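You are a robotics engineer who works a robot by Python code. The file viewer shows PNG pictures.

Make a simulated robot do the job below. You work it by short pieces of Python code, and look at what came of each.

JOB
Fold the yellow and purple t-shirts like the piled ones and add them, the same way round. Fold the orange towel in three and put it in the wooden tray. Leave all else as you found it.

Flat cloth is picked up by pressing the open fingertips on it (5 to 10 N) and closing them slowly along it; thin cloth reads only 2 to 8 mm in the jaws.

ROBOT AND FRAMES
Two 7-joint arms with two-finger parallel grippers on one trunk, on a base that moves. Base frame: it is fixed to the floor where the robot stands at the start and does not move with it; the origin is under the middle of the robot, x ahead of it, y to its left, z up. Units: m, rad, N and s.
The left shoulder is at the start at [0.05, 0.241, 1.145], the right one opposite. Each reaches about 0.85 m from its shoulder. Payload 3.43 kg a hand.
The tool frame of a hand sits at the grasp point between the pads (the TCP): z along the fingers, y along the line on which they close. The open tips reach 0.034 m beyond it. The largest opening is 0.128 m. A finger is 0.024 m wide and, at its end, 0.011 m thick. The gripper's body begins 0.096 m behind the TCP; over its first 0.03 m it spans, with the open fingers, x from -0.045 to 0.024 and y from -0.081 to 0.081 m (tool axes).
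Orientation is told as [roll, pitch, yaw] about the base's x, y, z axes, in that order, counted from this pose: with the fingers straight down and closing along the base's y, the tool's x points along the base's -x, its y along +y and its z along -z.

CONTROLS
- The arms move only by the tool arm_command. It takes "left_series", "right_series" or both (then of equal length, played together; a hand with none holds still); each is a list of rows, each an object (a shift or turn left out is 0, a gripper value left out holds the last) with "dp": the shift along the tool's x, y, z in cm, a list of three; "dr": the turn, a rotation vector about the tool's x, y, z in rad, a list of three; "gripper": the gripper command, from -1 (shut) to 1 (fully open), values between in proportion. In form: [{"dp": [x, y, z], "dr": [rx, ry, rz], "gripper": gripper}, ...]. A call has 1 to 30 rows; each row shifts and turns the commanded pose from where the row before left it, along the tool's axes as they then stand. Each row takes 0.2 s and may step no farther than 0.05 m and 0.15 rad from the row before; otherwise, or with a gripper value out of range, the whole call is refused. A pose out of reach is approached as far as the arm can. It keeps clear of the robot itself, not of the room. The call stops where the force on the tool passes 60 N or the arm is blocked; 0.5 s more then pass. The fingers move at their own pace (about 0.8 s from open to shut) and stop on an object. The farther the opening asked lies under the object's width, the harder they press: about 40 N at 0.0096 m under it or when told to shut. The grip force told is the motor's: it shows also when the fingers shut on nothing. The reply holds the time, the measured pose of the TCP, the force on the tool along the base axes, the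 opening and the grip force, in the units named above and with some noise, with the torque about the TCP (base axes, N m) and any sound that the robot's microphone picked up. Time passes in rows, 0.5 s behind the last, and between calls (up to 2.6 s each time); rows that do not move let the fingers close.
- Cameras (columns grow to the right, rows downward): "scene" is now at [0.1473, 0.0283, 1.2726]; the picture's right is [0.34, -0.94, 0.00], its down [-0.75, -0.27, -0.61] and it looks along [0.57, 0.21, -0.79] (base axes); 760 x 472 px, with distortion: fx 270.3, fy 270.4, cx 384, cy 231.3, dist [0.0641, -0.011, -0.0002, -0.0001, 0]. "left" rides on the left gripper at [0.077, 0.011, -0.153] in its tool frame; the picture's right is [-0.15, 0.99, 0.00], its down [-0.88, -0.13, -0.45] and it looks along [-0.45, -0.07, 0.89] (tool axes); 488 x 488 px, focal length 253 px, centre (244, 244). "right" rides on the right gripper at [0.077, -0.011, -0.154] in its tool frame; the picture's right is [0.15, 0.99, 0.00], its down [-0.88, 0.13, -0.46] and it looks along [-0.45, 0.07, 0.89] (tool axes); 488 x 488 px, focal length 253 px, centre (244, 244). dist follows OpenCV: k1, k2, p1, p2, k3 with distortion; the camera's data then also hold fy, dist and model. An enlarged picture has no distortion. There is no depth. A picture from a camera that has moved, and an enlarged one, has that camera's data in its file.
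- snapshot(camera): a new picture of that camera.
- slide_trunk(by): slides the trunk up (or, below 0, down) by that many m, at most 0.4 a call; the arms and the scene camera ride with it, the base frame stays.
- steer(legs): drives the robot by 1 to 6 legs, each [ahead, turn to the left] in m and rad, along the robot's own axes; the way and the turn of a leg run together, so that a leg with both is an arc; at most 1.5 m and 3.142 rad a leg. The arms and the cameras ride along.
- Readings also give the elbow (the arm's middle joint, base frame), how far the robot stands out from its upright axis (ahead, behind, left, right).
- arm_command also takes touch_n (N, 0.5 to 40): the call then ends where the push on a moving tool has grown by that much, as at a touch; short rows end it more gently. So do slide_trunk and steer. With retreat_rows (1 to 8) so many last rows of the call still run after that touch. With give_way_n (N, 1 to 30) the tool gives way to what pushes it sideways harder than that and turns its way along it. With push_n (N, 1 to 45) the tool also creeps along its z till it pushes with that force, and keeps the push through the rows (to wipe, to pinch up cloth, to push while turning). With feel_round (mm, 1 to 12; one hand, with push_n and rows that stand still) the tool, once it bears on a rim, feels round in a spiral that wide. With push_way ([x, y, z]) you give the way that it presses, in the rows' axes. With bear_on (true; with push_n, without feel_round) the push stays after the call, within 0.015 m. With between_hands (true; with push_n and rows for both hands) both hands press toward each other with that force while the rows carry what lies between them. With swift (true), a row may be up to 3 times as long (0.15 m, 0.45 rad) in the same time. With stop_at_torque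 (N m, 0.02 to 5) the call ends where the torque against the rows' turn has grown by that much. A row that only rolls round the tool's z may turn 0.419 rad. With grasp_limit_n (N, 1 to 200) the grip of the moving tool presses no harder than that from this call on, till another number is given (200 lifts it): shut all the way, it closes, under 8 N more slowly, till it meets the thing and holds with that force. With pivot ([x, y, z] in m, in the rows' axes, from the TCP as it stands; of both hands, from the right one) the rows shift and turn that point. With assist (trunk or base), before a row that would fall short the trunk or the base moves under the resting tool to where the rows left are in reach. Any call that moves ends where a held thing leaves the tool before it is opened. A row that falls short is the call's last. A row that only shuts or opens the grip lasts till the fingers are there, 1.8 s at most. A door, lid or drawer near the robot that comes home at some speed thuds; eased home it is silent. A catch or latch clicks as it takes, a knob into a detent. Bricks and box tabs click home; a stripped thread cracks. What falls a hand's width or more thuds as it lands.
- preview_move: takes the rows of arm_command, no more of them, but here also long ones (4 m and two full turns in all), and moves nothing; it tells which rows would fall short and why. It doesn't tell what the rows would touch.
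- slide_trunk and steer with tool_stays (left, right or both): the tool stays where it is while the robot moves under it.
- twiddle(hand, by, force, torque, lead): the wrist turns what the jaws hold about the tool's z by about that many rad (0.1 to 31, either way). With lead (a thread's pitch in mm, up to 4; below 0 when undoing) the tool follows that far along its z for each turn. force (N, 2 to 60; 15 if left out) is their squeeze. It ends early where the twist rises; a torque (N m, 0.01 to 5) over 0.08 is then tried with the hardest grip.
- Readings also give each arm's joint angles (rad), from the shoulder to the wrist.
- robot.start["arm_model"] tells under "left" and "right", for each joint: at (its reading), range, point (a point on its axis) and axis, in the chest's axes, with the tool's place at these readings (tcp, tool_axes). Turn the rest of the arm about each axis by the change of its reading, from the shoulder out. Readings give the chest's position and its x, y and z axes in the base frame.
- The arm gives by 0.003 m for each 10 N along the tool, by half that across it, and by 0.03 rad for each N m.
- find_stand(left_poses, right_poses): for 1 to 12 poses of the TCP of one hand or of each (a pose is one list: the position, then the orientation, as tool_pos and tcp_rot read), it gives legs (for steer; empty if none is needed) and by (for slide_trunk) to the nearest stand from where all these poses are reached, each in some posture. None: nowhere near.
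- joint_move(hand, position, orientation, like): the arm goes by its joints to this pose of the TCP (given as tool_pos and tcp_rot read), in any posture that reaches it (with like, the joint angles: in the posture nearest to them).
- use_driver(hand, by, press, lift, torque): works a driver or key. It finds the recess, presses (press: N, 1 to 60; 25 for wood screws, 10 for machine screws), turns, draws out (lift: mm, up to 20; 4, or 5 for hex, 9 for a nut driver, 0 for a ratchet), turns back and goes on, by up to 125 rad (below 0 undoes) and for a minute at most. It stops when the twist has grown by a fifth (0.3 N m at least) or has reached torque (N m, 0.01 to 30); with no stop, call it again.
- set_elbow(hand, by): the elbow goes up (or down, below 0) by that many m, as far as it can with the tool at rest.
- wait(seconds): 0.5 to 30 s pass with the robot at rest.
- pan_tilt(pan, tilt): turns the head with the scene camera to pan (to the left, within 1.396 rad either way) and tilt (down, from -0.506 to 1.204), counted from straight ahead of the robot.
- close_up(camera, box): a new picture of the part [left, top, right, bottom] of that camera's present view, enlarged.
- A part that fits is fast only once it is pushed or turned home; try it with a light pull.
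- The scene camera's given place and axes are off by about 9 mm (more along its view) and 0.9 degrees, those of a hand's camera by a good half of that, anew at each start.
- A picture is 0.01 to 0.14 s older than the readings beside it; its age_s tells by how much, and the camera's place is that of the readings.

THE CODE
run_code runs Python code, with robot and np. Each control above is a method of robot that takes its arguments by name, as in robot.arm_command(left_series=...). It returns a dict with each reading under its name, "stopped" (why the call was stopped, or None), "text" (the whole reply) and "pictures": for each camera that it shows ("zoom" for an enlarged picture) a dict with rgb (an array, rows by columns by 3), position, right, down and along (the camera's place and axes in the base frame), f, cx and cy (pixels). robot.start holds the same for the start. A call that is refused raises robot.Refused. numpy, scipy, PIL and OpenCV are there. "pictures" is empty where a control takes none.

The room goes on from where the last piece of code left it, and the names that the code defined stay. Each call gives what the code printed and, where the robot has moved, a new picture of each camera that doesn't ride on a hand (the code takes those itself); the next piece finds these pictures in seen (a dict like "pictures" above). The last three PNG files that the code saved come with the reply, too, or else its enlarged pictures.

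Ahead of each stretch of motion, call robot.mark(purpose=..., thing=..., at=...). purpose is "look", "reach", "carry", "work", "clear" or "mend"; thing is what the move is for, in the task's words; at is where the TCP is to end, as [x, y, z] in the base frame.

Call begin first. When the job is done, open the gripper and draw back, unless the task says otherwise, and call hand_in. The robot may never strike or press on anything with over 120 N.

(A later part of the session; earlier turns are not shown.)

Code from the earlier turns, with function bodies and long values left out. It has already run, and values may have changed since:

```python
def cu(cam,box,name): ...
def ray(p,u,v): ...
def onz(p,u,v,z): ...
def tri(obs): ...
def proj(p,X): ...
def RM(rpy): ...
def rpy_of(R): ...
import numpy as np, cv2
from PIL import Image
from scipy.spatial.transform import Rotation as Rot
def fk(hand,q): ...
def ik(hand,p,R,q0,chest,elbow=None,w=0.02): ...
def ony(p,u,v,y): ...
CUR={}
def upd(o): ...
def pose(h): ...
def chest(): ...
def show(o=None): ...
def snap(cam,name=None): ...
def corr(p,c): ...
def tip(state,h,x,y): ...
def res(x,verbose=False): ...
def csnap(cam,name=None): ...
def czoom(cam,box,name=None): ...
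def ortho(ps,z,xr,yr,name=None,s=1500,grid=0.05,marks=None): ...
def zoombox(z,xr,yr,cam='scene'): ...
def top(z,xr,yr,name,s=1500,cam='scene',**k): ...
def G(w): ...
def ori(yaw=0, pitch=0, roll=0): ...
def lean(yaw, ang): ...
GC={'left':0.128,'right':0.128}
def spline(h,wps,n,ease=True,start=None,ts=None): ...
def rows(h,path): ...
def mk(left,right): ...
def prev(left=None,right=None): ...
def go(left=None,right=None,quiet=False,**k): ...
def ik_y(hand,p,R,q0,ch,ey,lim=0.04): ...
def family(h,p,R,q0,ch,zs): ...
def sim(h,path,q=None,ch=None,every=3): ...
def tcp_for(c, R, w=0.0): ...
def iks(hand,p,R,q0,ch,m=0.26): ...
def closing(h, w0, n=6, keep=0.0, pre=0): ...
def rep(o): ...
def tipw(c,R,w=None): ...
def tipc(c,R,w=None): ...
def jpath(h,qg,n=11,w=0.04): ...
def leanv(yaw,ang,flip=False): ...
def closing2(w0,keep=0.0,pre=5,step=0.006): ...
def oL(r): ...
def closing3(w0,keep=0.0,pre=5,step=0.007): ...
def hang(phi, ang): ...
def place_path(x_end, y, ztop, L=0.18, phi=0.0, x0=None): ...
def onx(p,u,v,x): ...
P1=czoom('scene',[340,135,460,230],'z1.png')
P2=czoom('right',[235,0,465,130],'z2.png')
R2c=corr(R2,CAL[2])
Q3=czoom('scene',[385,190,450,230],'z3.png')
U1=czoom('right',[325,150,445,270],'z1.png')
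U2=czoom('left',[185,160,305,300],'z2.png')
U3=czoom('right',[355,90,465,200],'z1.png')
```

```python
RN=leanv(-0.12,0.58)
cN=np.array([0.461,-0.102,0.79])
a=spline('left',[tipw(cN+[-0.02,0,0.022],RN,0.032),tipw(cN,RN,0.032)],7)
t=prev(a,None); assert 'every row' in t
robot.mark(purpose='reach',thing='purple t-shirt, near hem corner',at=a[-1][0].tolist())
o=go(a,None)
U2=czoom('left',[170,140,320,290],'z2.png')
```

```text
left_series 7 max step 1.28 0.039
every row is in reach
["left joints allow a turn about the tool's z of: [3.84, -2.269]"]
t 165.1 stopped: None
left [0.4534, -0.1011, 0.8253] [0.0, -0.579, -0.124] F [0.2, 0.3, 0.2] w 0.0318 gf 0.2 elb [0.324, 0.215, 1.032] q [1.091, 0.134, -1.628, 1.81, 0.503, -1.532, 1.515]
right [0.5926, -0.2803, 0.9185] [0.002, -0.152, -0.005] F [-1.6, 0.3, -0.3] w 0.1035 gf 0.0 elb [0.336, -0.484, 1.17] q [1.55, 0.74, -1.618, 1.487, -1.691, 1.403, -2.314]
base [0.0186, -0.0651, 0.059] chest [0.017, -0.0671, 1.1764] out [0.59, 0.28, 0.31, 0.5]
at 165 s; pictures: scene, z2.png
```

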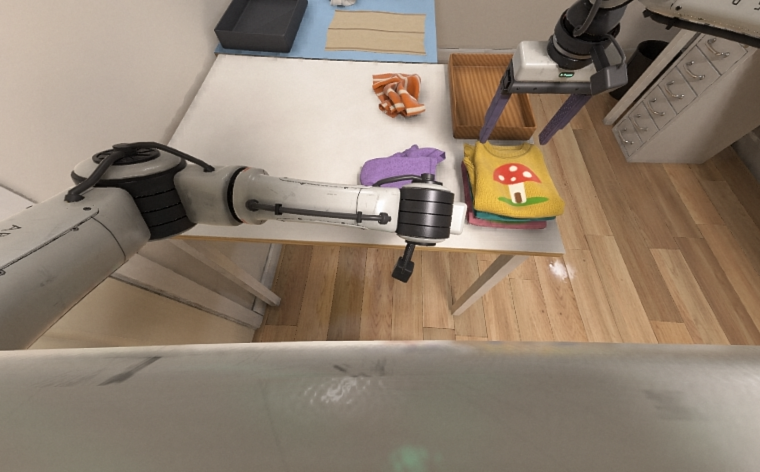

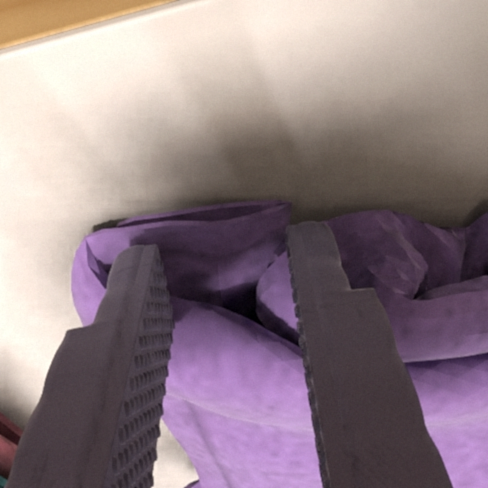

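```python
p,Rm=pose('left')
sl=closing2(0.032,0.0,pre=5)
sl[0]['dp']=(Rm.T@np.array([0.001,-0.003,-0.002])*100).tolist()
robot.mark(purpose='reach',thing='purple t-shirt, near hem corner',at=[0.454,-0.104,0.818])
o=upd(robot.arm_command(left_series=sl,push_n=7.5,push_way=(Rm.T@[0,0,-1.]).tolist())); GC['left']=0; rep(o)
U2=czoom('left',[170,140,320,290],'z2.png')
```

```text
['left_mean force: [0.69, -0.55, 6.63]', 'right_mean force: [-1.33, 0.42, -0.33]']
t 168.7 stopped: None
left [0.4545, -0.1052, 0.8173] [-0.012, -0.588, -0.115] F [0.5, -1.9, 8.3] w 0.0022 gf 40.2 elb [0.322, 0.213, 1.027] q [1.072, 0.127, -1.635, 1.787, 0.475, -1.51, 1.52]
right [0.5921, -0.2803, 0.9189] [0.002, -0.152, -0.005] F [-1.1, 0.6, -0.2] w 0.1035 gf 0.0 elb [0.336, -0.484, 1.17] q [1.55, 0.74, -1.618, 1.487, -1.691, 1.403, -2.314]
base [0.0186, -0.0651, 0.059] chest [0.0164, -0.0671, 1.1765] out [0.59, 0.28, 0.31, 0.5]
at 169 s; pictures: scene, z2.png
```

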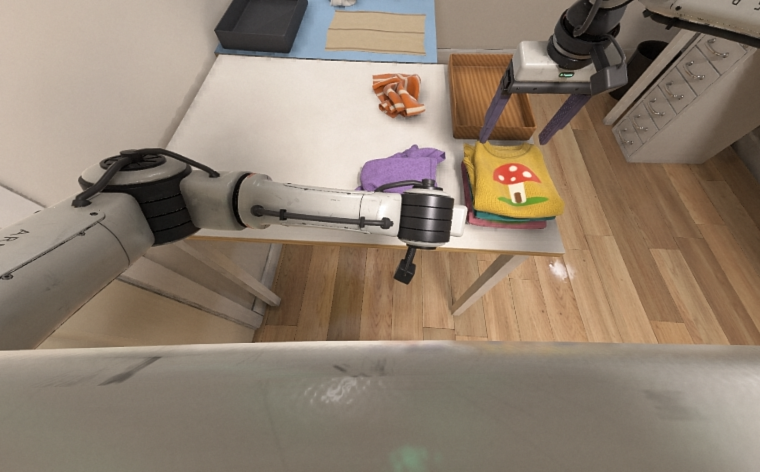

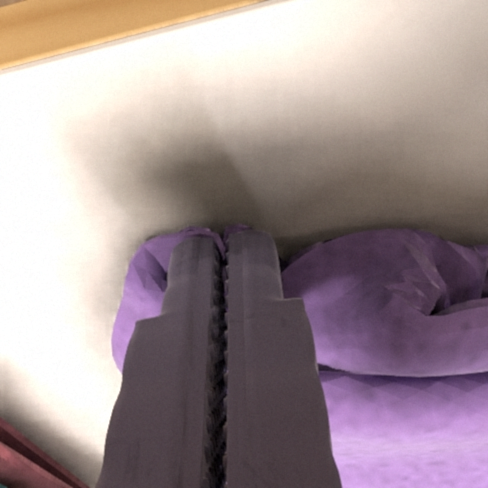

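```python
a=spline('left',[tipw([0.452,-0.11,0.84],leanv(-0.12,0.6)),tipw([0.48,-0.07,0.93],leanv(-0.2,0.7)),tipw([0.535,-0.005,0.995],leanv(-0.3,0.8))],14)
sim('left',a,every=4);t=prev(a,None); assert 'every row' in t
robot.mark(purpose='work',thing='purple t-shirt, spread it out',at=a[-1][0].tolist())
o=go(a,None)
P1=czoom('scene',[330,80,490,230],'z1.png')
Rc=csnap('right','r.png');Lc=csnap('left','l.png')
```

```text
left 0 [ 0.451 -0.107  0.829] [ 1.08  0.12 -1.62  1.81  0.49 -1.54  1.53] 0.0 0.0 elb [0.323 0.211 1.031]
left 4 [ 0.445 -0.104  0.901] [ 1.18  0.12 -1.53  1.95  0.58 -1.68  1.51] 0.0 0.0 elb [0.337 0.213 1.06 ]
left 8 [ 0.475 -0.057  0.978] [ 1.3   0.31 -1.4   2.1   0.67 -1.65  1.36] 0.0 0.0 elb [0.337 0.272 1.1  ]
left 12 [ 0.513 -0.009  1.022] [ 1.35  0.52 -1.31  2.13  0.76 -1.5   1.17] 0.0 0.0 elb [0.316 0.33  1.122]
left 13 [ 0.52  -0.     1.027] [ 1.36  0.55 -1.3   2.12  0.77 -1.46  1.13] 0.0 0.0 elb [0.311 0.339 1.124]
max elbow y 0.339
left_series 14 max step 2.54 0.03
every row is in reach
["left joints allow a turn about the tool's z of: [5.061, -2.967]"]
t 172.1 stopped: None
left [0.5211, -0.0003, 1.024] [0.011, -0.794, -0.307] F [0.9, -1.1, -0.8] w 0.0022 gf 40.0 elb [0.312, 0.337, 1.121] q [1.347, 0.543, -1.293, 2.117, 0.764, -1.471, 1.121]
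right [0.5926, -0.2803, 0.9185] [0.002, -0.152, -0.005] F [-0.7, 0.1, -0.1] w 0.1035 gf 0.0 elb [0.336, -0.484, 1.171] q [1.55, 0.74, -1.618, 1.487, -1.691, 1.403, -2.314]
base [0.0186, -0.0651, 0.059] chest [0.0171, -0.0671, 1.1768] out [0.59, 0.28, 0.45, 0.5]
at 173 s; pictures: scene, z1.png, r.png, l.png
```

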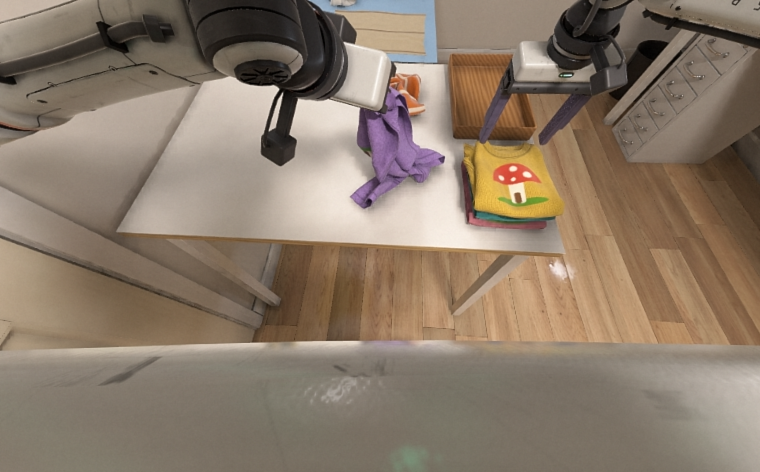

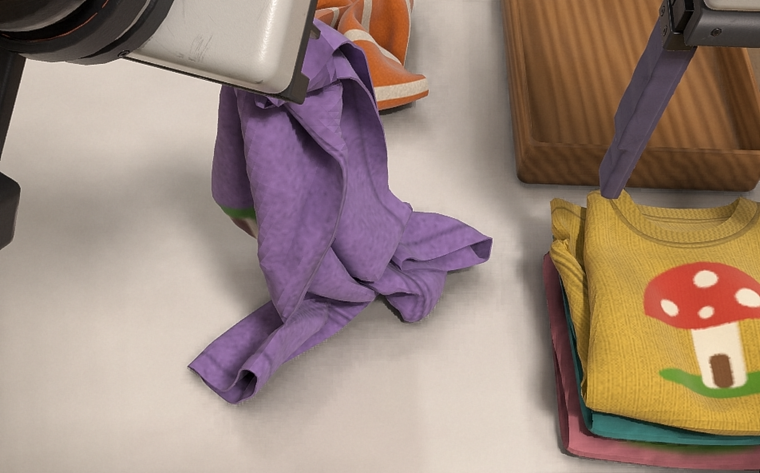

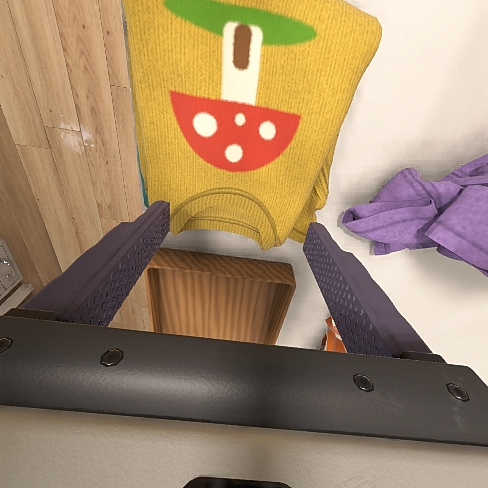

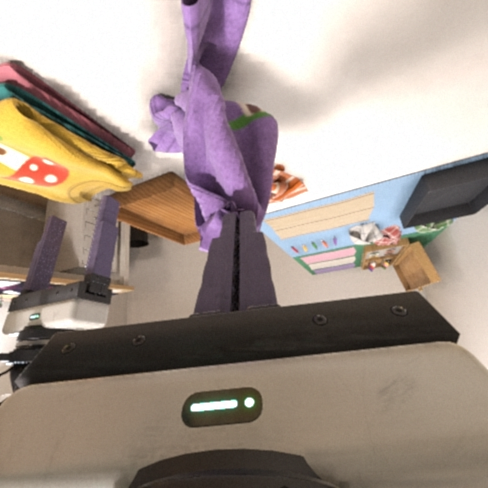

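```python
P1=czoom('scene',[345,85,450,150],'z1.png')
P3=czoom('scene',[350,135,455,200],'z2.png')
U1=czoom('right',[335,130,488,283],'z3.png')
```

```text
at 173 s; pictures: z1.png, z2.png, z3.png
```

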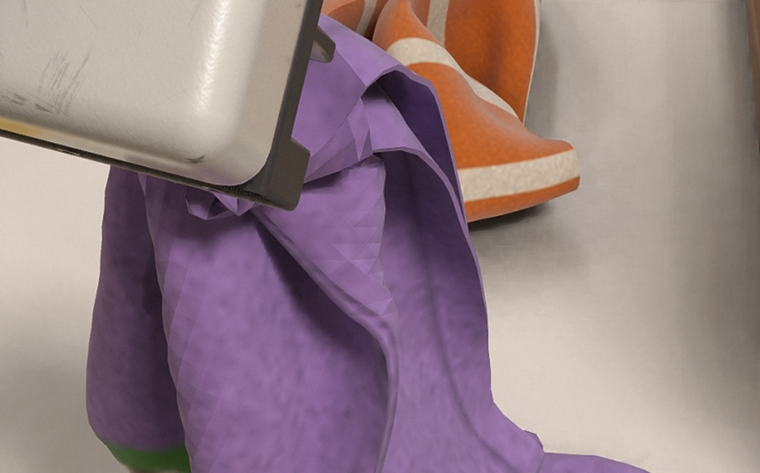

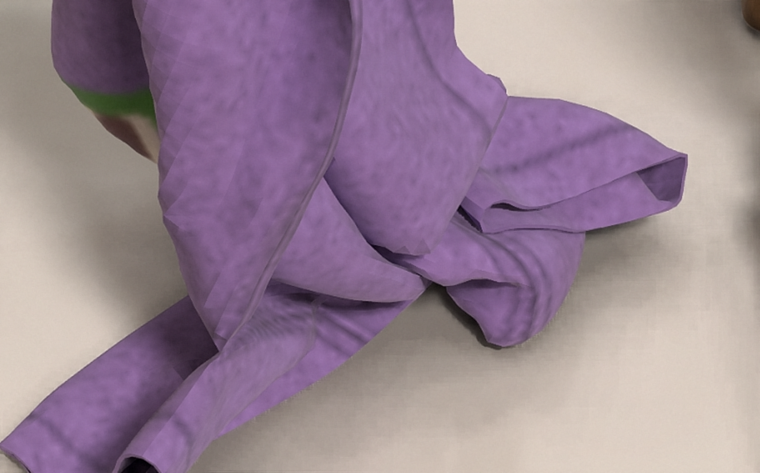

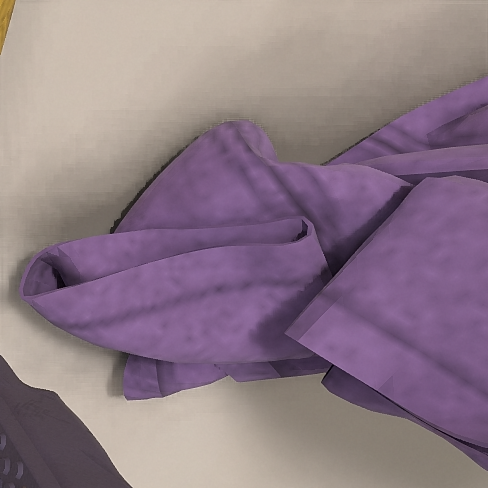

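```python
U2=czoom('left',[140,40,330,260],'z1.png')
```

```text
at 173 s; pictures: z1.png
```

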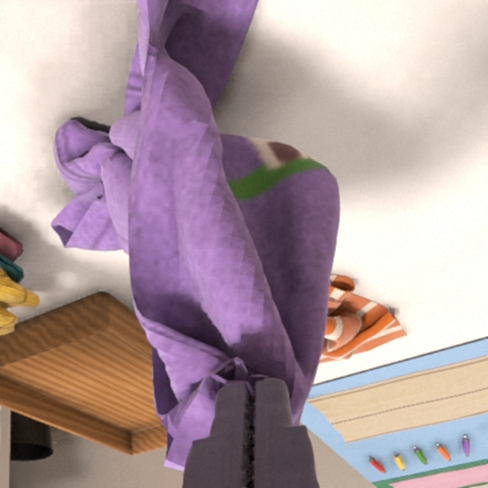

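```python
c2,_=tri([(U1,287,335),(P3,507,95)]);print('corner',c2,_)
print('corner alt',tri([(U1,287,335),(P3,500,80)]))
print('side seam end',tri([(U1,425,180),(P3,424,253)]))
print('hem seam at side',tri([(U1,326,293),(P3,493,135)]))
# hem edge: intersect the U1 edge rays with the plane of the P3 edge
for u1 in ((340,367),(394,400),(470,440)):
    best=min(((tri([(U1,*u1),(pp,u,v)]),(u,v)) for pp,u,v in [(P3,500,80),(P3,485,72),(P3,470,60),(P3,456,45),(P3,454,20),(P3,453,0),(P1,488,340),(P1,485,300),(P1,478,260),(P1,468,225),(P1,455,190)]),key=lambda r:r[0][1][0])
    print(u1,best)
print('sleeve tip',tri([(U1,22,295),(P3,686,155)]),tri([(U1,305,218),(P3,480,225)]))
```

```text
corner [ 0.6037 -0.1039  0.8459] [np.float64(0.00019737882699857404), np.float64(0.00019737882699859456)]
corner alt (array([ 0.6057, -0.1024,  0.8466]), [np.float64(0.0021893630048042535), np.float64(0.002189363004804208)])
side seam end (array([ 0.5571, -0.0804,  0.8289]), [np.float64(0.0013526006333674995), np.float64(0.0013526006333674193)])
hem seam at side (array([ 0.5891, -0.0997,  0.8443]), [np.float64(0.00043814313002158415), np.float64(0.0004381431300214749)])
(340, 367) ((array([ 0.6066, -0.0919,  0.856 ]), [np.float64(0.00010379058034470826), np.float64(0.00010379058034499456)]), (470, 60))
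(394, 400) ((array([ 0.6064, -0.0858,  0.8707]), [np.float64(0.00037437850961304753), np.float64(0.00037437850961281514)]), (454, 20))
(470, 440) ((array([ 0.6015, -0.0829,  0.89  ]), [np.float64(0.0012325812955847068), np.float64(0.001232581295584958)]), (488, 340))
sleeve tip (array([ 0.6225, -0.166 ,  0.8057]), [np.float64(0.0011896881288605994), np.float64(0.001189688128860618)]) (array([ 0.5768, -0.0983,  0.8193]), [np.float64(0.0008025775761745719), np.float64(0.0008025775761745155)])
at 173 s; pictures: none, as the robot has not moved
```

```python
a=spline('left',[tipw([0.58,0.04,1.10],leanv(-0.3,1.0)),tipw([0.62,0.09,1.20],leanv(-0.3,1.2))],13)
q=sim('left',a,every=3);t=prev(a,None)
```

```text
left 0 [0.525 0.004 1.034] [ 1.36  0.56 -1.28  2.12  0.77 -1.46  1.11] 0.0 0.0 elb [0.31  0.341 1.125]
left 3 [0.541 0.023 1.079] [ 1.4   0.62 -1.22  2.13  0.79 -1.42  1.06] 0.0 0.0 elb [0.301 0.358 1.14 ]
left 6 [0.561 0.05  1.135] [ 1.45  0.7  -1.14  2.11  0.82 -1.35  0.98] 0.0 0.0 elb [0.287 0.378 1.155]
left 9 [0.581 0.078 1.188] [ 1.49  0.77 -1.08  2.07  0.85 -1.26  0.9 ] 0.0 0.0 elb [0.273 0.394 1.167]
left 12 [0.594 0.098 1.224] [ 1.51  0.81 -1.03  2.02  0.87 -1.19  0.84] 0.0 0.0 elb [0.265 0.403 1.173]
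max elbow y 0.403
left_series 13 max step 2.25 0.039
every row is in reach
at 173 s; pictures: scene
```

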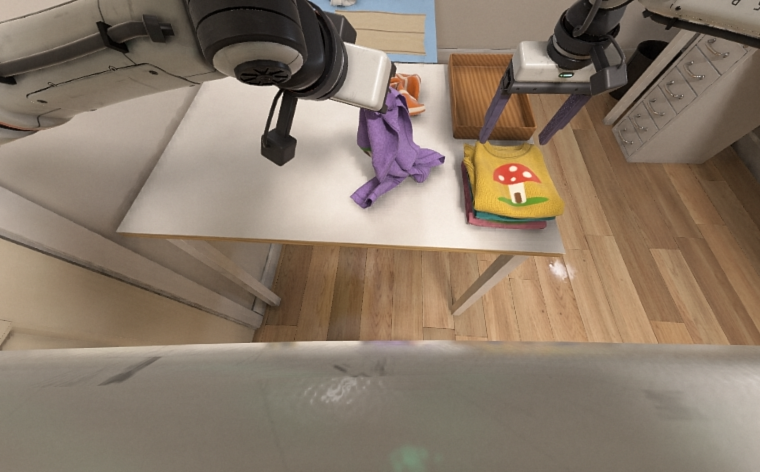

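```python
a=spline('left',[tipw([0.59,0.03,1.10],leanv(-0.3,1.0)),tipw([0.635,0.07,1.20],leanv(-0.3,1.2))],18)
RA=leanv(1.35,1.0,True)
b=spline('right',[tipc([0.59,-0.24,0.94],ori(-0.9,-0.15,0.5),0.05),tipc([0.59,-0.15,0.99],RA,0.05)],18)
q=sim('left',a,every=0);sim('right',b,every=0);t=prev(a,b); assert 'every row' in t
robot.mark(purpose='work',thing='purple t-shirt, spread it out',at=a[-1][0].tolist())
o=go(a,b)
robot.wait(seconds=0.5) if False else None
P1=czoom('scene',[270,0,470,220],'z1.png')
Rc=csnap('right','r.png')
```

```text
left 17 [0.609 0.078 1.224] [ 1.52  0.73 -1.06  1.96  0.83 -1.2   0.85] 0.0 0.0 elb [0.282 0.385 1.175]
max elbow y 0.385
right 17 [ 0.584 -0.178  1.008] [ 1.33  0.95 -1.35  1.54 -0.92  0.89 -1.  ] 0.0 0.0 elb [ 0.287 -0.534  1.134]
max elbow y -0.486
left_series 18 max step 1.6 0.028
right_series 18 max step 1.14 0.143
every row is in reach
["left joints allow a turn about the tool's z of: [4.887, -3.142]", "right joints allow a turn about the tool's z of: [4.712, -2.094]"]
t 177.4 stopped: None
left [0.61, 0.0776, 1.2225] [-0.012, -1.201, -0.29] F [2.1, 1.0, -1.7] w 0.0022 gf 40.4 elb [0.282, 0.385, 1.174] q [1.525, 0.73, -1.065, 1.957, 0.833, -1.19, 0.857]
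right [0.5833, -0.1778, 1.0081] [-0.007, 0.997, -1.794] F [-0.3, -0.6, -1.2] w 0.051 gf 0.0 elb [0.288, -0.533, 1.131] q [1.319, 0.951, -1.333, 1.543, -0.935, 0.906, -0.99]
base [0.0186, -0.0651, 0.059] chest [0.0171, -0.0671, 1.1755] out [0.64, 0.28, 0.5, 0.55]
at 178 s; pictures: scene, z1.png, r.png
```

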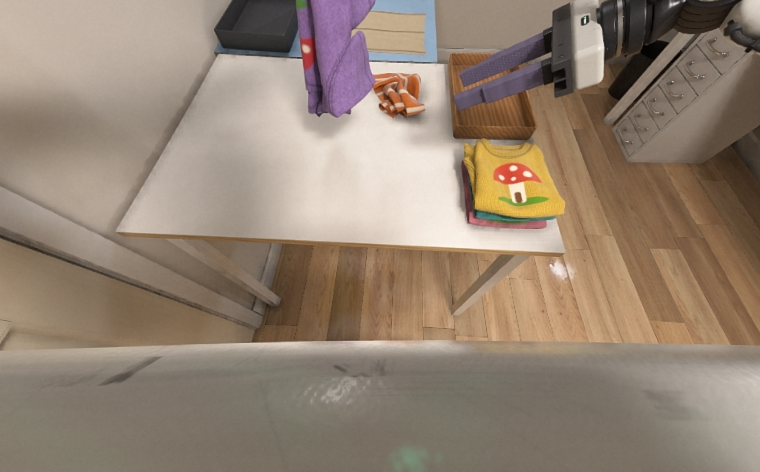

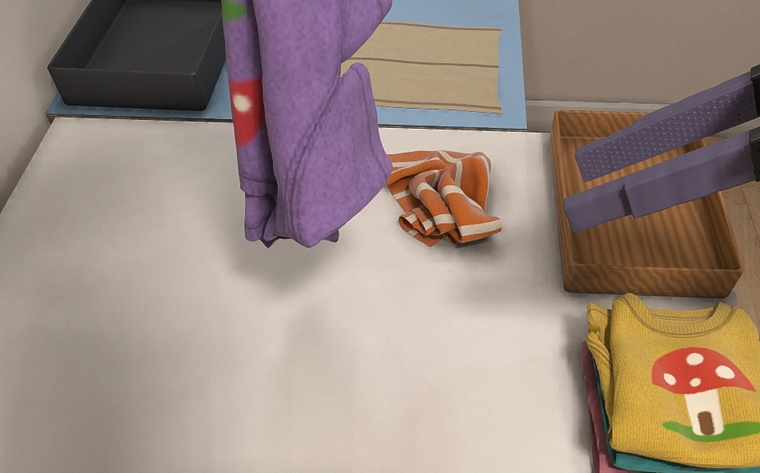

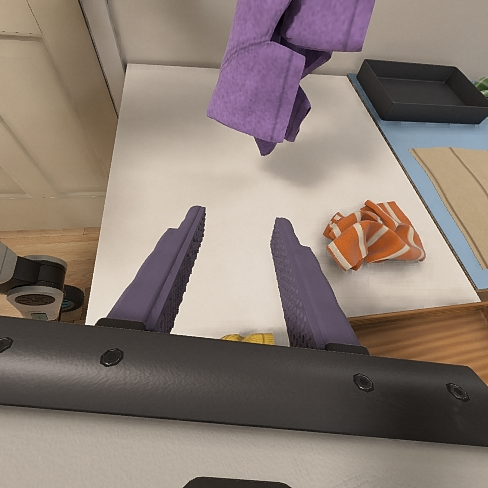

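```python
robot.mark(purpose='look',thing='purple t-shirt, hanging hem',at=CUR['left_tool_pos'])
o=upd(robot.pan_tilt(pan=0.1,tilt=0.62))
S=csnap('scene')
uv=proj(S,[[0.64,0.05,1.25],[0.64,0.05,0.84]]);print(uv)
P1=czoom('scene',[uv[0,0]-110,uv[0,1],uv[0,0]+130,uv[1,1]],'z1.png')
U1=czoom('right',[200,0,400,170],'z2.png')
U2=czoom('left',[120,0,380,260],'z3.png')
```

```text
[[372.157   95.1508]
 [377.3528 284.9337]]
at 179 s; pictures: scene, z1.png, z2.png, z3.png
```

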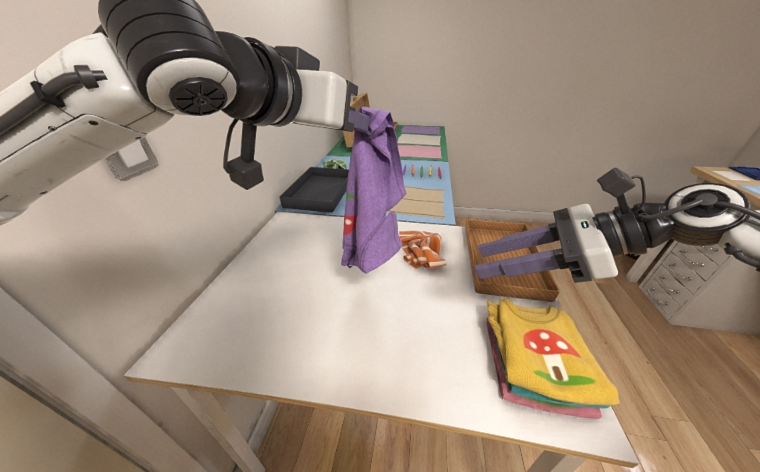

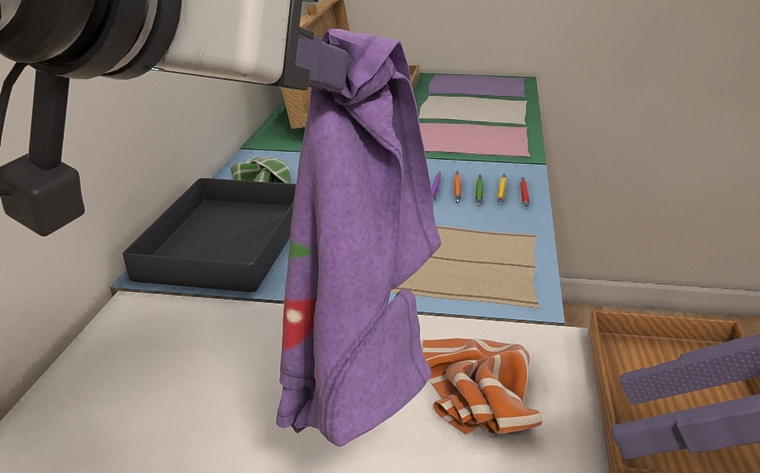

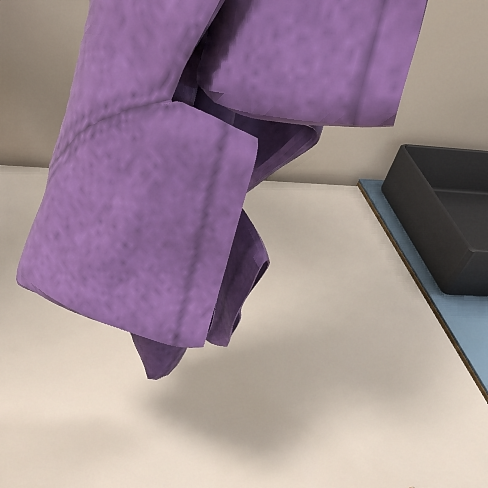

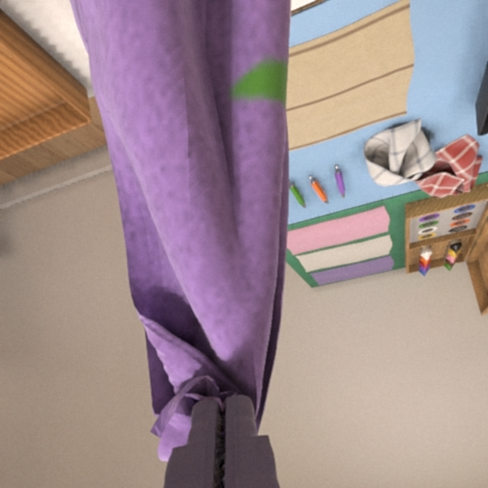

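```python
P3=czoom('scene',[335,100,415,155],'z1.png')
U3=czoom('left',[185,150,285,250],'z2.png')
c2,e=tri([(U1,393,126),(P1,441,243)]);print('corner',c2,e)
print('side seam',tri([(U1,200,90),(P1,392,290)]))
for u1 in ((410,60),(426,2)):
    print(min(((tri([(U1,*u1),(P1,u,v)]),(u,v)) for u,v in [(439,235),(437,225),(435,215),(433,205),(431,195),(429,185),(427,172),(425,160)]),key=lambda r:r[0][1][0]))
print('cuff corners',tri([(U1,257,139),(P1,414,293)]),tri([(U1,204,346),(P1,431,373)]))
print('bottom',tri([(U1,20,280),(P1,341,446)]))
```

```text
corner [ 0.7153 -0.0041  1.0503] [np.float64(0.0012490568421062056), np.float64(0.0012490568421059242)]
side seam (array([0.6478, 0.0284, 1.0429]), [np.float64(0.00010285363561618203), np.float64(0.00010285363561618928)])
((array([ 0.7128, -0.0001,  1.0684]), [np.float64(0.000955009610570631), np.float64(0.0009550096105706799)]), (437, 225))
((array([0.7097, 0.0016, 1.0812]), [np.float64(0.0011862296556073234), np.float64(0.001186229655607391)]), (435, 215))
cuff corners (array([0.6693, 0.0135, 1.0316]), [np.float64(0.0028476015674834304), np.float64(0.0028476015674831798)]) (array([ 0.667 , -0.0036,  0.9494]), [np.float64(0.0006972272339896173), np.float64(0.0006972272339894107)])
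bottom (array([0.579 , 0.0602, 0.9382]), [np.float64(0.0021163406006590247), np.float64(0.002116340600659018)])
at 179 s; pictures: z1.png, z2.png
```

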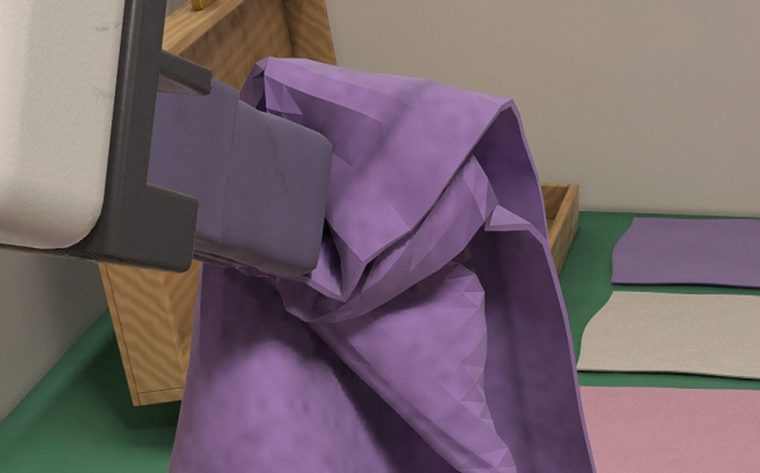

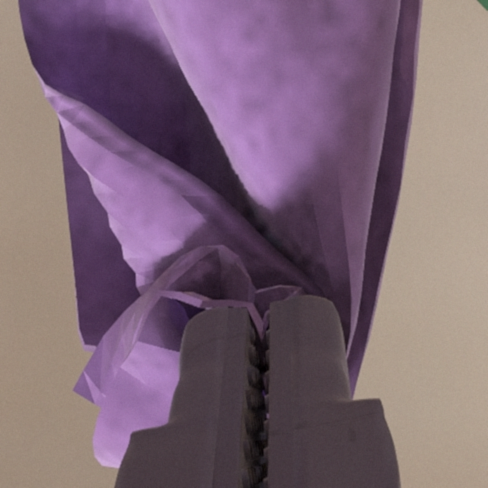

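```python
a=spline('left',[tipw([0.59,0.075,1.20],leanv(-1.3,1.2))],14)
RA=leanv(1.57,1.3,True)
b=spline('right',[tipc([0.565,-0.11,1.065],RA,0.05)],14)
q=sim('left',a,every=3);sim('right',b,every=0);t=prev(a,b)
```

```text
left 0 [0.609 0.079 1.223] [ 1.52  0.75 -1.05  1.95  0.88 -1.15  0.81] 0.0 0.0 elb [0.277 0.391 1.173]
left 3 [0.603 0.083 1.223] [ 1.48  0.84 -1.01  1.9   1.15 -0.97  0.51] 0.0 0.0 elb [0.257 0.41  1.166]
left 6 [0.596 0.089 1.223] [ 1.41  0.87 -0.91  1.76  1.57 -0.92 -0.01] 0.0 0.0 elb [0.249 0.416 1.153]
left 9 [0.589 0.096 1.223] [ 1.35  0.81 -0.8   1.55  1.9  -1.08 -0.45] 0.0 0.0 elb [0.261 0.404 1.141]
left 12 [0.584 0.1   1.223] [ 1.37  0.72 -0.75  1.35  2.05 -1.29 -0.71] 0.0 0.0 elb [0.279 0.386 1.141]
left 13 [0.583 0.101 1.224] [ 1.38  0.7  -0.75  1.3   2.08 -1.33 -0.75] 0.0 0.0 elb [0.283 0.382 1.143]
max elbow y 0.416
right 13 [ 0.565 -0.143  1.074] [ 1.22  0.86 -1.15  1.42 -0.63  1.07 -1.28] 0.0 0.0 elb [ 0.302 -0.513  1.108]
max elbow y -0.513
left_series 14 max step 0.32 0.089
right_series 14 max step 0.68 0.033
every row is in reach
at 179 s; pictures: scene
```

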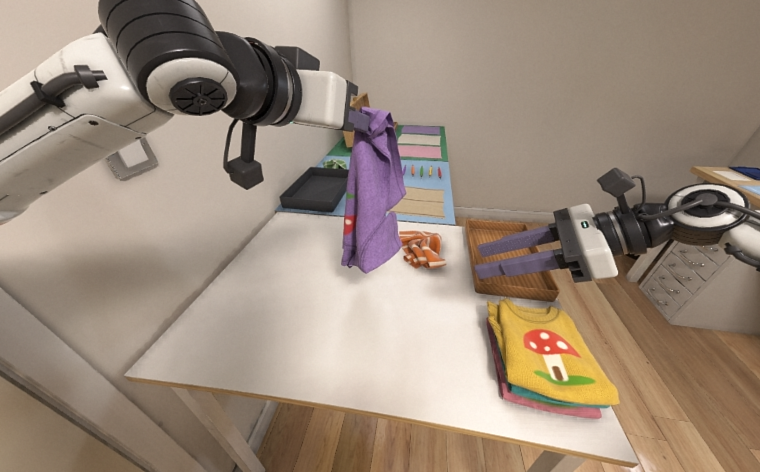

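```python
print('switch',ony(S,132,160,0.52))
a=spline('left',[tipw([0.60,0.055,1.20],leanv(-1.3,1.2))],16)
b=spline('right',[tipc([0.575,-0.125,1.065],RA,0.05)],16)
q=sim('left',a,every=0);t=prev(a,b); assert 'every row' in t
robot.mark(purpose='reach',thing='purple t-shirt, free hem corner',at=[0.575,-0.06,1.07])
o=go(a,b)
S=csnap('scene');uv=proj(S,[[0.6,0.02,1.25],[0.6,0.02,0.86]])
P1=czoom('scene',[uv[0,0]-110,uv[0,1],uv[0,0]+130,uv[1,1]],'z1.png')
U1=czoom('right',[110,20,370,280],'z2.png')
```

```text
switch [0.6338 0.52   1.1217]
left 15 [0.593 0.081 1.224] [ 1.39  0.65 -0.77  1.28  2.05 -1.31 -0.74] 0.0 0.0 elb [0.294 0.369 1.145]
max elbow y 0.411
left_series 16 max step 0.14 0.078
right_series 16 max step 0.54 0.029
every row is in reach
["left joints allow a turn about the tool's z of: [2.269, -4.014]", "right joints allow a turn about the tool's z of: [4.887, -1.92]"]
t 183.0 stopped: None
left [0.5925, 0.0812, 1.2237] [-0.011, -1.194, -1.288] F [1.2, 0.0, 0.0] w 0.002 gf 40.0 elb [0.292, 0.372, 1.15] q [1.415, 0.663, -0.803, 1.276, 2.073, -1.297, -0.747]
right [0.5745, -0.1585, 1.074] [0.023, 1.3, -1.555] F [0.0, 0.3, -2.0] w 0.051 gf 0.0 elb [0.302, -0.5131, 1.108] q [1.215, 0.855, -1.127, 1.363, -0.625, 1.117, -1.307]
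base [0.0186, -0.0651, 0.059] chest [0.017, -0.0671, 1.1757] out [0.63, 0.28, 0.49, 0.53]
at 184 s; pictures: scene, z1.png, z2.png
```

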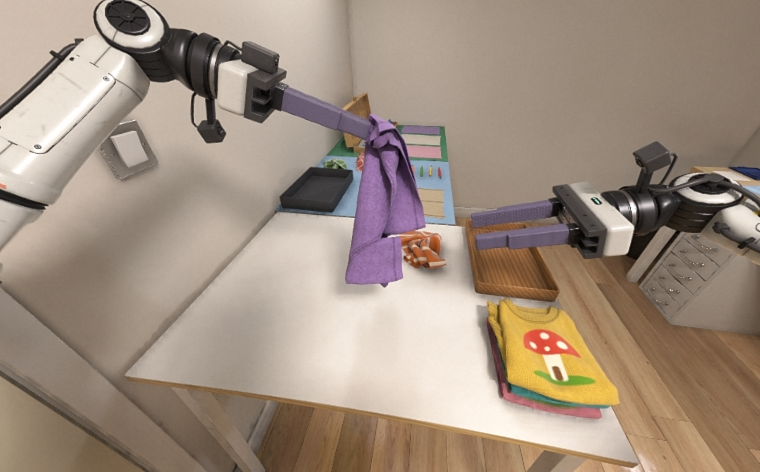

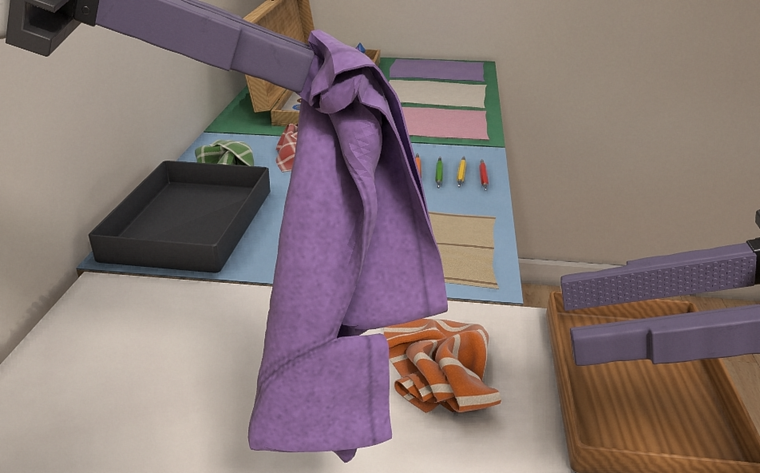

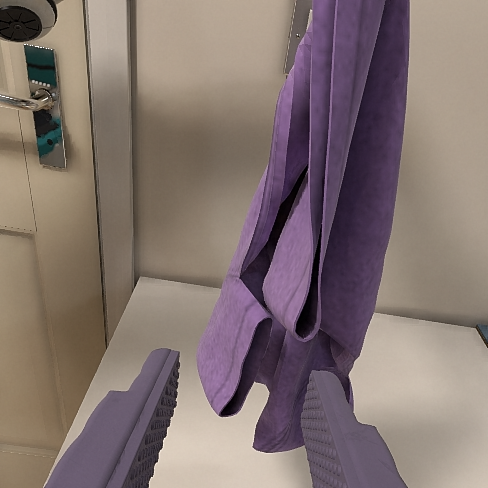

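```python
c2,e=tri([(U1,305,340),(P1,447,311)]);print('corner',c2,e)
tgt=c2+[0.002,0.026,0.013]
b=spline('right',[tipc(tgt+[0,-0.04,0.004],RA,0.04),tipc(tgt,RA,0.034)],8)
t=prev(None,b); assert 'every row' in t
robot.mark(purpose='reach',thing='purple t-shirt, free hem corner',at=b[-1][0].tolist())
o=go(None,b)
U2=czoom('right',[150,110,330,290],'z2.png')
P3=czoom('scene',[370,180,490,255],'z1.png')
```

```text
corner [ 0.6089 -0.0467  1.0406] [np.float64(0.002249992122923525), np.float64(0.0022499921229234953)]
right_series 8 max step 1.74 0.002
every row is in reach
["right joints allow a turn about the tool's z of: [5.061, -1.92]"]
t 185.5 stopped: None
left [0.5927, 0.0811, 1.2242] [-0.014, -1.201, -1.292] F [0.6, 0.4, 0.1] w 0.002 gf 40.7 elb [0.293, 0.371, 1.15] q [1.41, 0.66, -0.799, 1.271, 2.08, -1.3, -0.756]
right [0.6103, -0.0529, 1.0636] [-0.009, 1.3, -1.574] F [-0.7, 0.1, -1.4] w 0.034 gf 0.1 elb [0.355, -0.436, 1.106] q [1.283, 0.555, -1.206, 1.159, -0.686, 1.025, -1.286]
base [0.0186, -0.0651, 0.059] chest [0.017, -0.0671, 1.1763] out [0.65, 0.28, 0.49, 0.46]
at 186 s; pictures: scene, z2.png, z1.png
```

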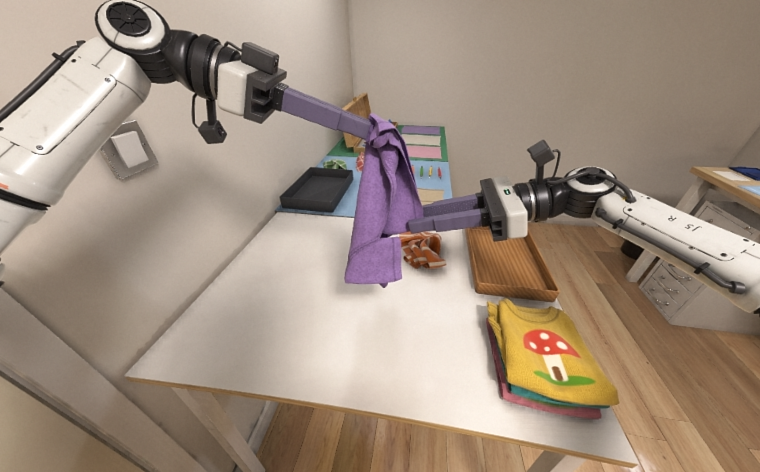

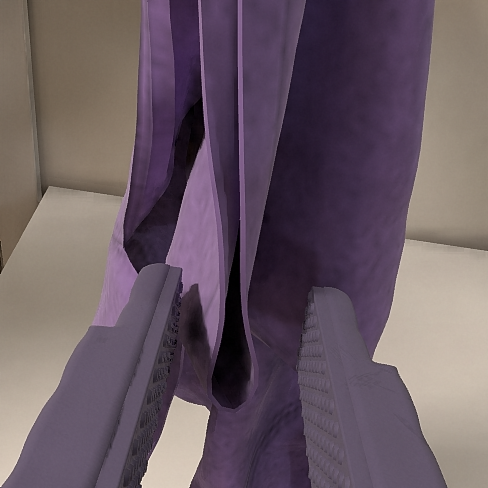

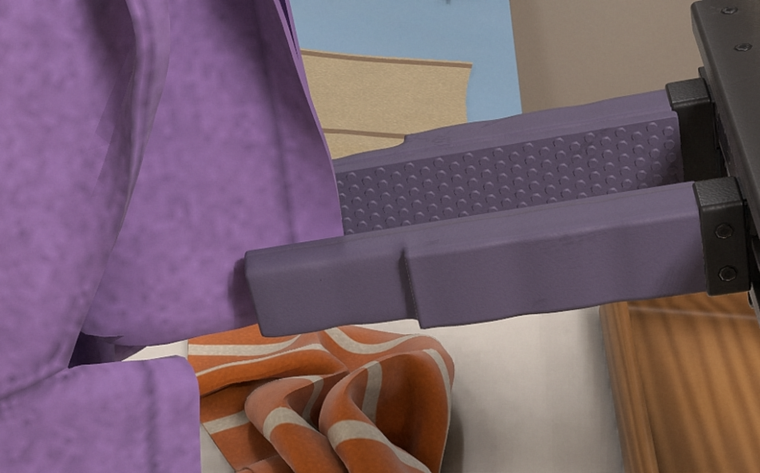

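```python
o=upd(robot.arm_command(right_series=[{'dp':[0,0,0.05],'gripper':G(0.016)},{'dp':[0,0,0.05],'gripper':-1},{'gripper':-1}]));GC['right']=0;rep(o)
assert CUR['right_grip_width']>0.001
RH=hang(0,-1.1)
b=spline('right',[tipc([0.62,-0.05,1.16],Rot.from_matrix(RA).as_matrix()@Rot.from_rotvec(0.5*Rot.from_matrix(RA.T@RH).as_rotvec()).as_matrix()),tipc([0.62,-0.07,1.25],RH)],20)
a=spline('left',[tipw([0.605,0.09,1.17],leanv(-1.25,1.2),0.0),tipw([0.605,0.07,1.12],leanv(-1.2,1.2),0.0)],20)
print([round(float(np.linalg.norm((x[0]+x[1][:,2]*.034)-(y[0]+y[1][:,2]*.034))),3) for x,y in zip(a,b)])
sim('right',b,every=0);sim('left',a,every=0);t=prev(a,b)
```

```text
t 186.9 stopped: None
left [0.5928, 0.0811, 1.2242] [-0.016, -1.201, -1.292] F [0.6, 0.4, 0.1] w 0.002 gf 40.0 elb [0.293, 0.371, 1.15] q [1.41, 0.66, -0.799, 1.269, 2.08, -1.3, -0.756]
right [0.6102, -0.0518, 1.0634] [-0.01, 1.3, -1.576] F [0.2, 0.1, -1.2] w 0.0025 gf 39.8 elb [0.355, -0.435, 1.106] q [1.283, 0.553, -1.206, 1.161, -0.686, 1.021, -1.285]
base [0.0186, -0.0651, 0.059] chest [0.0171, -0.0671, 1.1763] out [0.65, 0.28, 0.49, 0.46]
[0.168, 0.162, 0.156, 0.151, 0.146, 0.143, 0.141, 0.139, 0.138, 0.138, 0.139, 0.141, 0.145, 0.15, 0.156, 0.162, 0.167, 0.173, 0.177, 0.181]
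right 19 [ 0.59  -0.07   1.265] [ 2.32  0.3  -1.79  1.73 -1.97  1.38 -0.02] 0.0 0.0 elb [ 0.31  -0.362  1.379]
max elbow y -0.362
left 19 [0.595 0.095 1.144] [ 1.2   0.78 -0.8   1.45  2.03 -1.11 -0.78] 0.0 0.0 elb [0.259 0.397 1.106]
max elbow y 0.397
left_series 20 max step 0.59 0.008
right_series 20 max step 1.36 0.103
every row is in reach
at 187 s; pictures: scene
```

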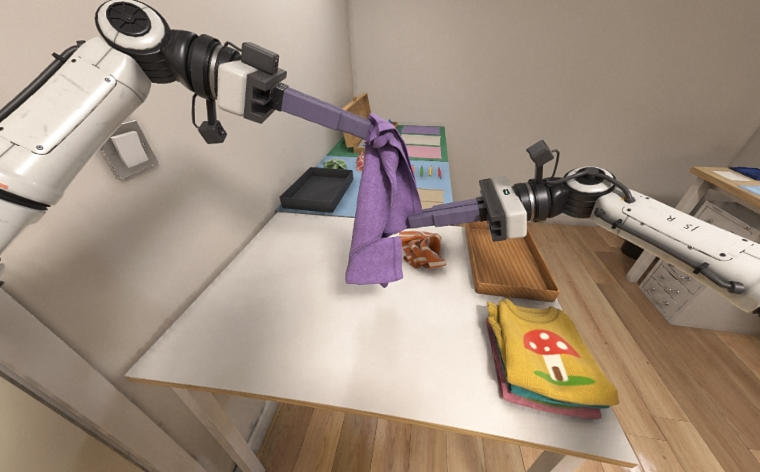

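```python
robot.mark(purpose='work',thing='purple t-shirt, spread it out',at=b[-1][0].tolist())
o=upd(robot.set_elbow(hand='left',by=-0.07)); rep(o)
a=spline('left',[tipw([0.605,0.085,1.175],leanv(-1.25,1.2),0.0),tipw([0.61,0.045,1.145],leanv(-1.2,1.2),0.0)],20)
print([round(float(np.linalg.norm((x[0]+x[1][:,2]*.034)-(y[0]+y[1][:,2]*.034))),3) for x,y in zip(a,b)])
sim('left',a,every=0);t=prev(a,b); assert 'every row' in t
o=go(a,b)
S=csnap('scene');uv=proj(S,[[0.6,0.0,1.3],[0.6,0.0,0.82]])
P1=czoom('scene',[uv[0,0]-130,uv[0,1],uv[0,0]+130,uv[1,1]],'z1.png')
Lc=csnap('left','l.png');Rc=csnap('right','r.png')
```

```text
t 188.4 stopped: None
left [0.5926, 0.0807, 1.2234] [-0.012, -1.194, -1.292] F [1.4, 0.2, -0.2] w 0.002 gf 39.9 elb [0.336, 0.266, 1.087] q [1.204, 0.236, -0.04, 1.271, 1.414, -1.775, -0.67]
right [0.6104, -0.0521, 1.063] [-0.009, 1.3, -1.576] F [-0.8, 1.9, -1.3] w 0.0025 gf 40.0 elb [0.355, -0.435, 1.106] q [1.283, 0.553, -1.206, 1.159, -0.686, 1.023, -1.286]
base [0.0186, -0.0651, 0.059] chest [0.0171, -0.0673, 1.1763] out [0.65, 0.28, 0.38, 0.46]
[0.166, 0.161, 0.155, 0.15, 0.145, 0.141, 0.138, 0.136, 0.134, 0.133, 0.132, 0.133, 0.133, 0.135, 0.136, 0.138, 0.14, 0.142, 0.144, 0.146]
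left 19 [0.6   0.07  1.169] [ 1.02  0.25 -0.07  1.44  1.36 -1.64 -0.64] 0.0 0.0 elb [0.314 0.267 1.036]
max elbow y 0.286
left_series 20 max step 0.58 0.008
right_series 20 max step 1.36 0.103
every row is in reach
["left joints allow a turn about the tool's z of: [2.269, -3.84]", "right joints allow a turn about the tool's z of: [3.665, -2.967]"]
t 193.2 stopped: None
left [0.6008, 0.0706, 1.1695] [0.005, -1.201, -1.208] F [1.2, 1.4, -1.2] w 0.002 gf 40.2 elb [0.316, 0.263, 1.036] q [1.026, 0.23, -0.051, 1.433, 1.34, -1.656, -0.651]
right [0.5893, -0.0707, 1.2661] [1.105, 0.002, -1.569] F [-0.9, 1.0, -1.7] w 0.0025 gf 40.3 elb [0.303, -0.362, 1.387] q [2.36, 0.293, -1.829, 1.733, -1.941, 1.342, -0.007]
base [0.0186, -0.0651, 0.059] chest [0.017, -0.067, 1.1756] out [0.63, 0.28, 0.36, 0.37]
at 194 s; pictures: scene, z1.png, l.png, r.png
```

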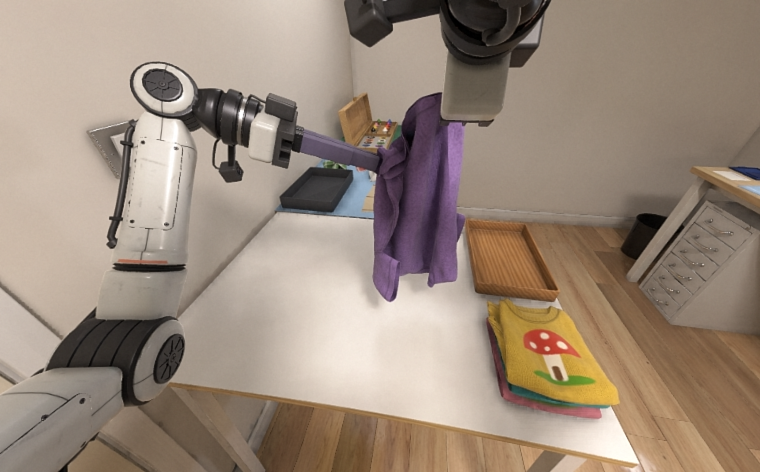

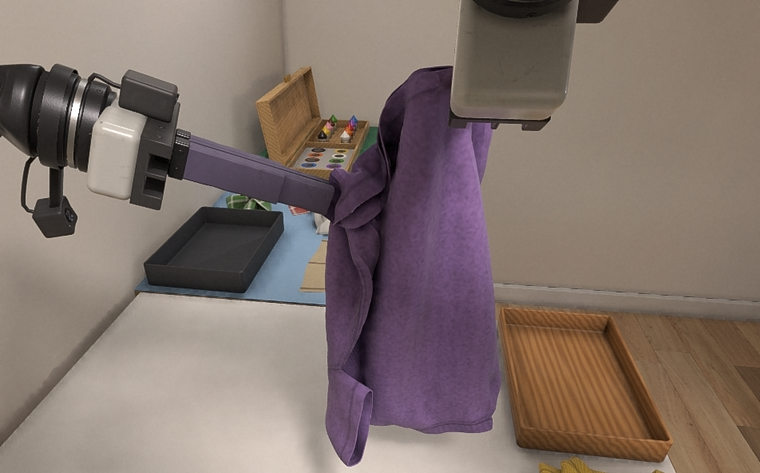

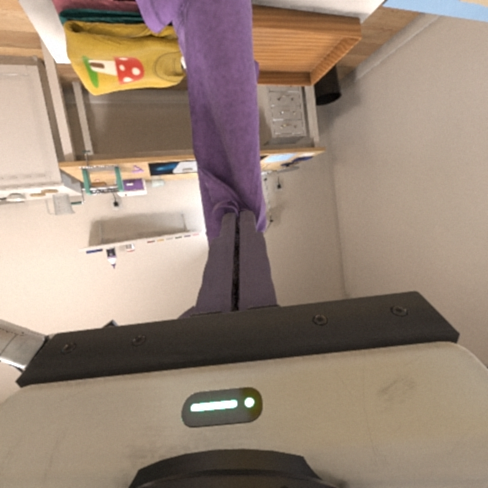

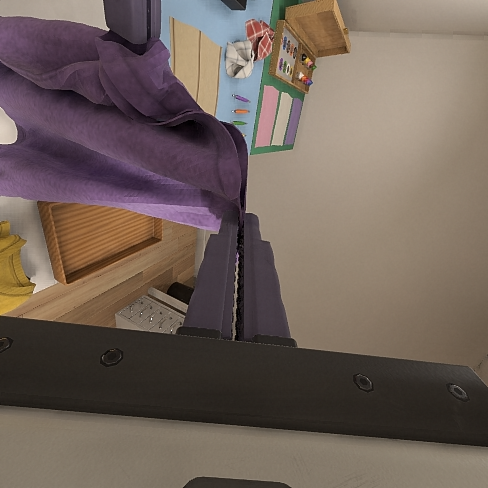

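```python
Rl=pose('left')[1]
p0=pose('left')[0]
a=spline('left',[(p0,Rl,0.05),tipc([0.595,0.10,1.13],leanv(-1.2,1.25),0.05),tipc([0.59,0.11,1.02],leanv(-1.2,1.3),0.05)],14,ts=[0.25,0.58,1],ease=False)
sim('left',a,every=3);t=prev(a,None); assert 'every row' in t
robot.mark(purpose='mend',thing='purple t-shirt, second hem corner',at=a[-1][0].tolist())
o=go(a,None)
S=csnap('scene');uv=proj(S,[[0.6,-0.04,1.3],[0.6,-0.04,0.76]])
P1=czoom('scene',[uv[0,0]-130,uv[0,1],uv[0,0]+130,uv[1,1]],'z1.png')
Lc=csnap('left','l.png');Rc=csnap('right','r.png')
```

```text
left 0 [0.601 0.071 1.17 ] [ 1.03  0.23 -0.05  1.43  1.34 -1.66 -0.65] 0.0 0.0 elb [0.316 0.263 1.036]
left 3 [0.6   0.072 1.169] [ 1.02  0.23 -0.04  1.43  1.34 -1.65 -0.66] 0.0 0.0 elb [0.315 0.264 1.035]
left 6 [0.587 0.119 1.151] [ 0.94  0.3   0.05  1.46  1.42 -1.69 -0.72] 0.0 0.0 elb [0.296 0.285 1.017]
left 9 [0.581 0.135 1.116] [ 0.84  0.32  0.1   1.48  1.45 -1.68 -0.8 ] 0.0 0.0 elb [0.277 0.289 0.993]
left 12 [0.578 0.14  1.054] [ 0.69  0.3   0.13  1.46  1.45 -1.64 -0.94] 0.0 0.0 elb [0.25  0.284 0.961]
left 13 [0.578 0.141 1.029] [ 0.65  0.29  0.14  1.44  1.45 -1.62 -1.01] 0.0 0.0 elb [0.24  0.281 0.951]
max elbow y 0.29
left_series 14 max step 2.53 0.011
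every row is in reach
["left joints allow a turn about the tool's z of: [1.92, -4.189]"]
t 199.7 stopped: None
left [0.5771, 0.1404, 1.0279] [0.002, -1.3, -1.199] F [2.3, 1.2, 0.1] w 0.0503 gf 0.1 elb [0.238, 0.28, 0.95] q [0.639, 0.29, 0.143, 1.449, 1.452, -1.62, -1.011]
right [0.5895, -0.0707, 1.2653] [1.103, 0.003, -1.569] F [-1.0, 1.2, -1.6] w 0.0025 gf 40.1 elb [0.303, -0.362, 1.387] q [2.358, 0.293, -1.831, 1.733, -1.941, 1.342, -0.007]
base [0.0186, -0.0651, 0.059] chest [0.0171, -0.067, 1.1761] out [0.62, 0.28, 0.44, 0.37]
at 201 s; pictures: scene, z1.png, l.png, r.png
```

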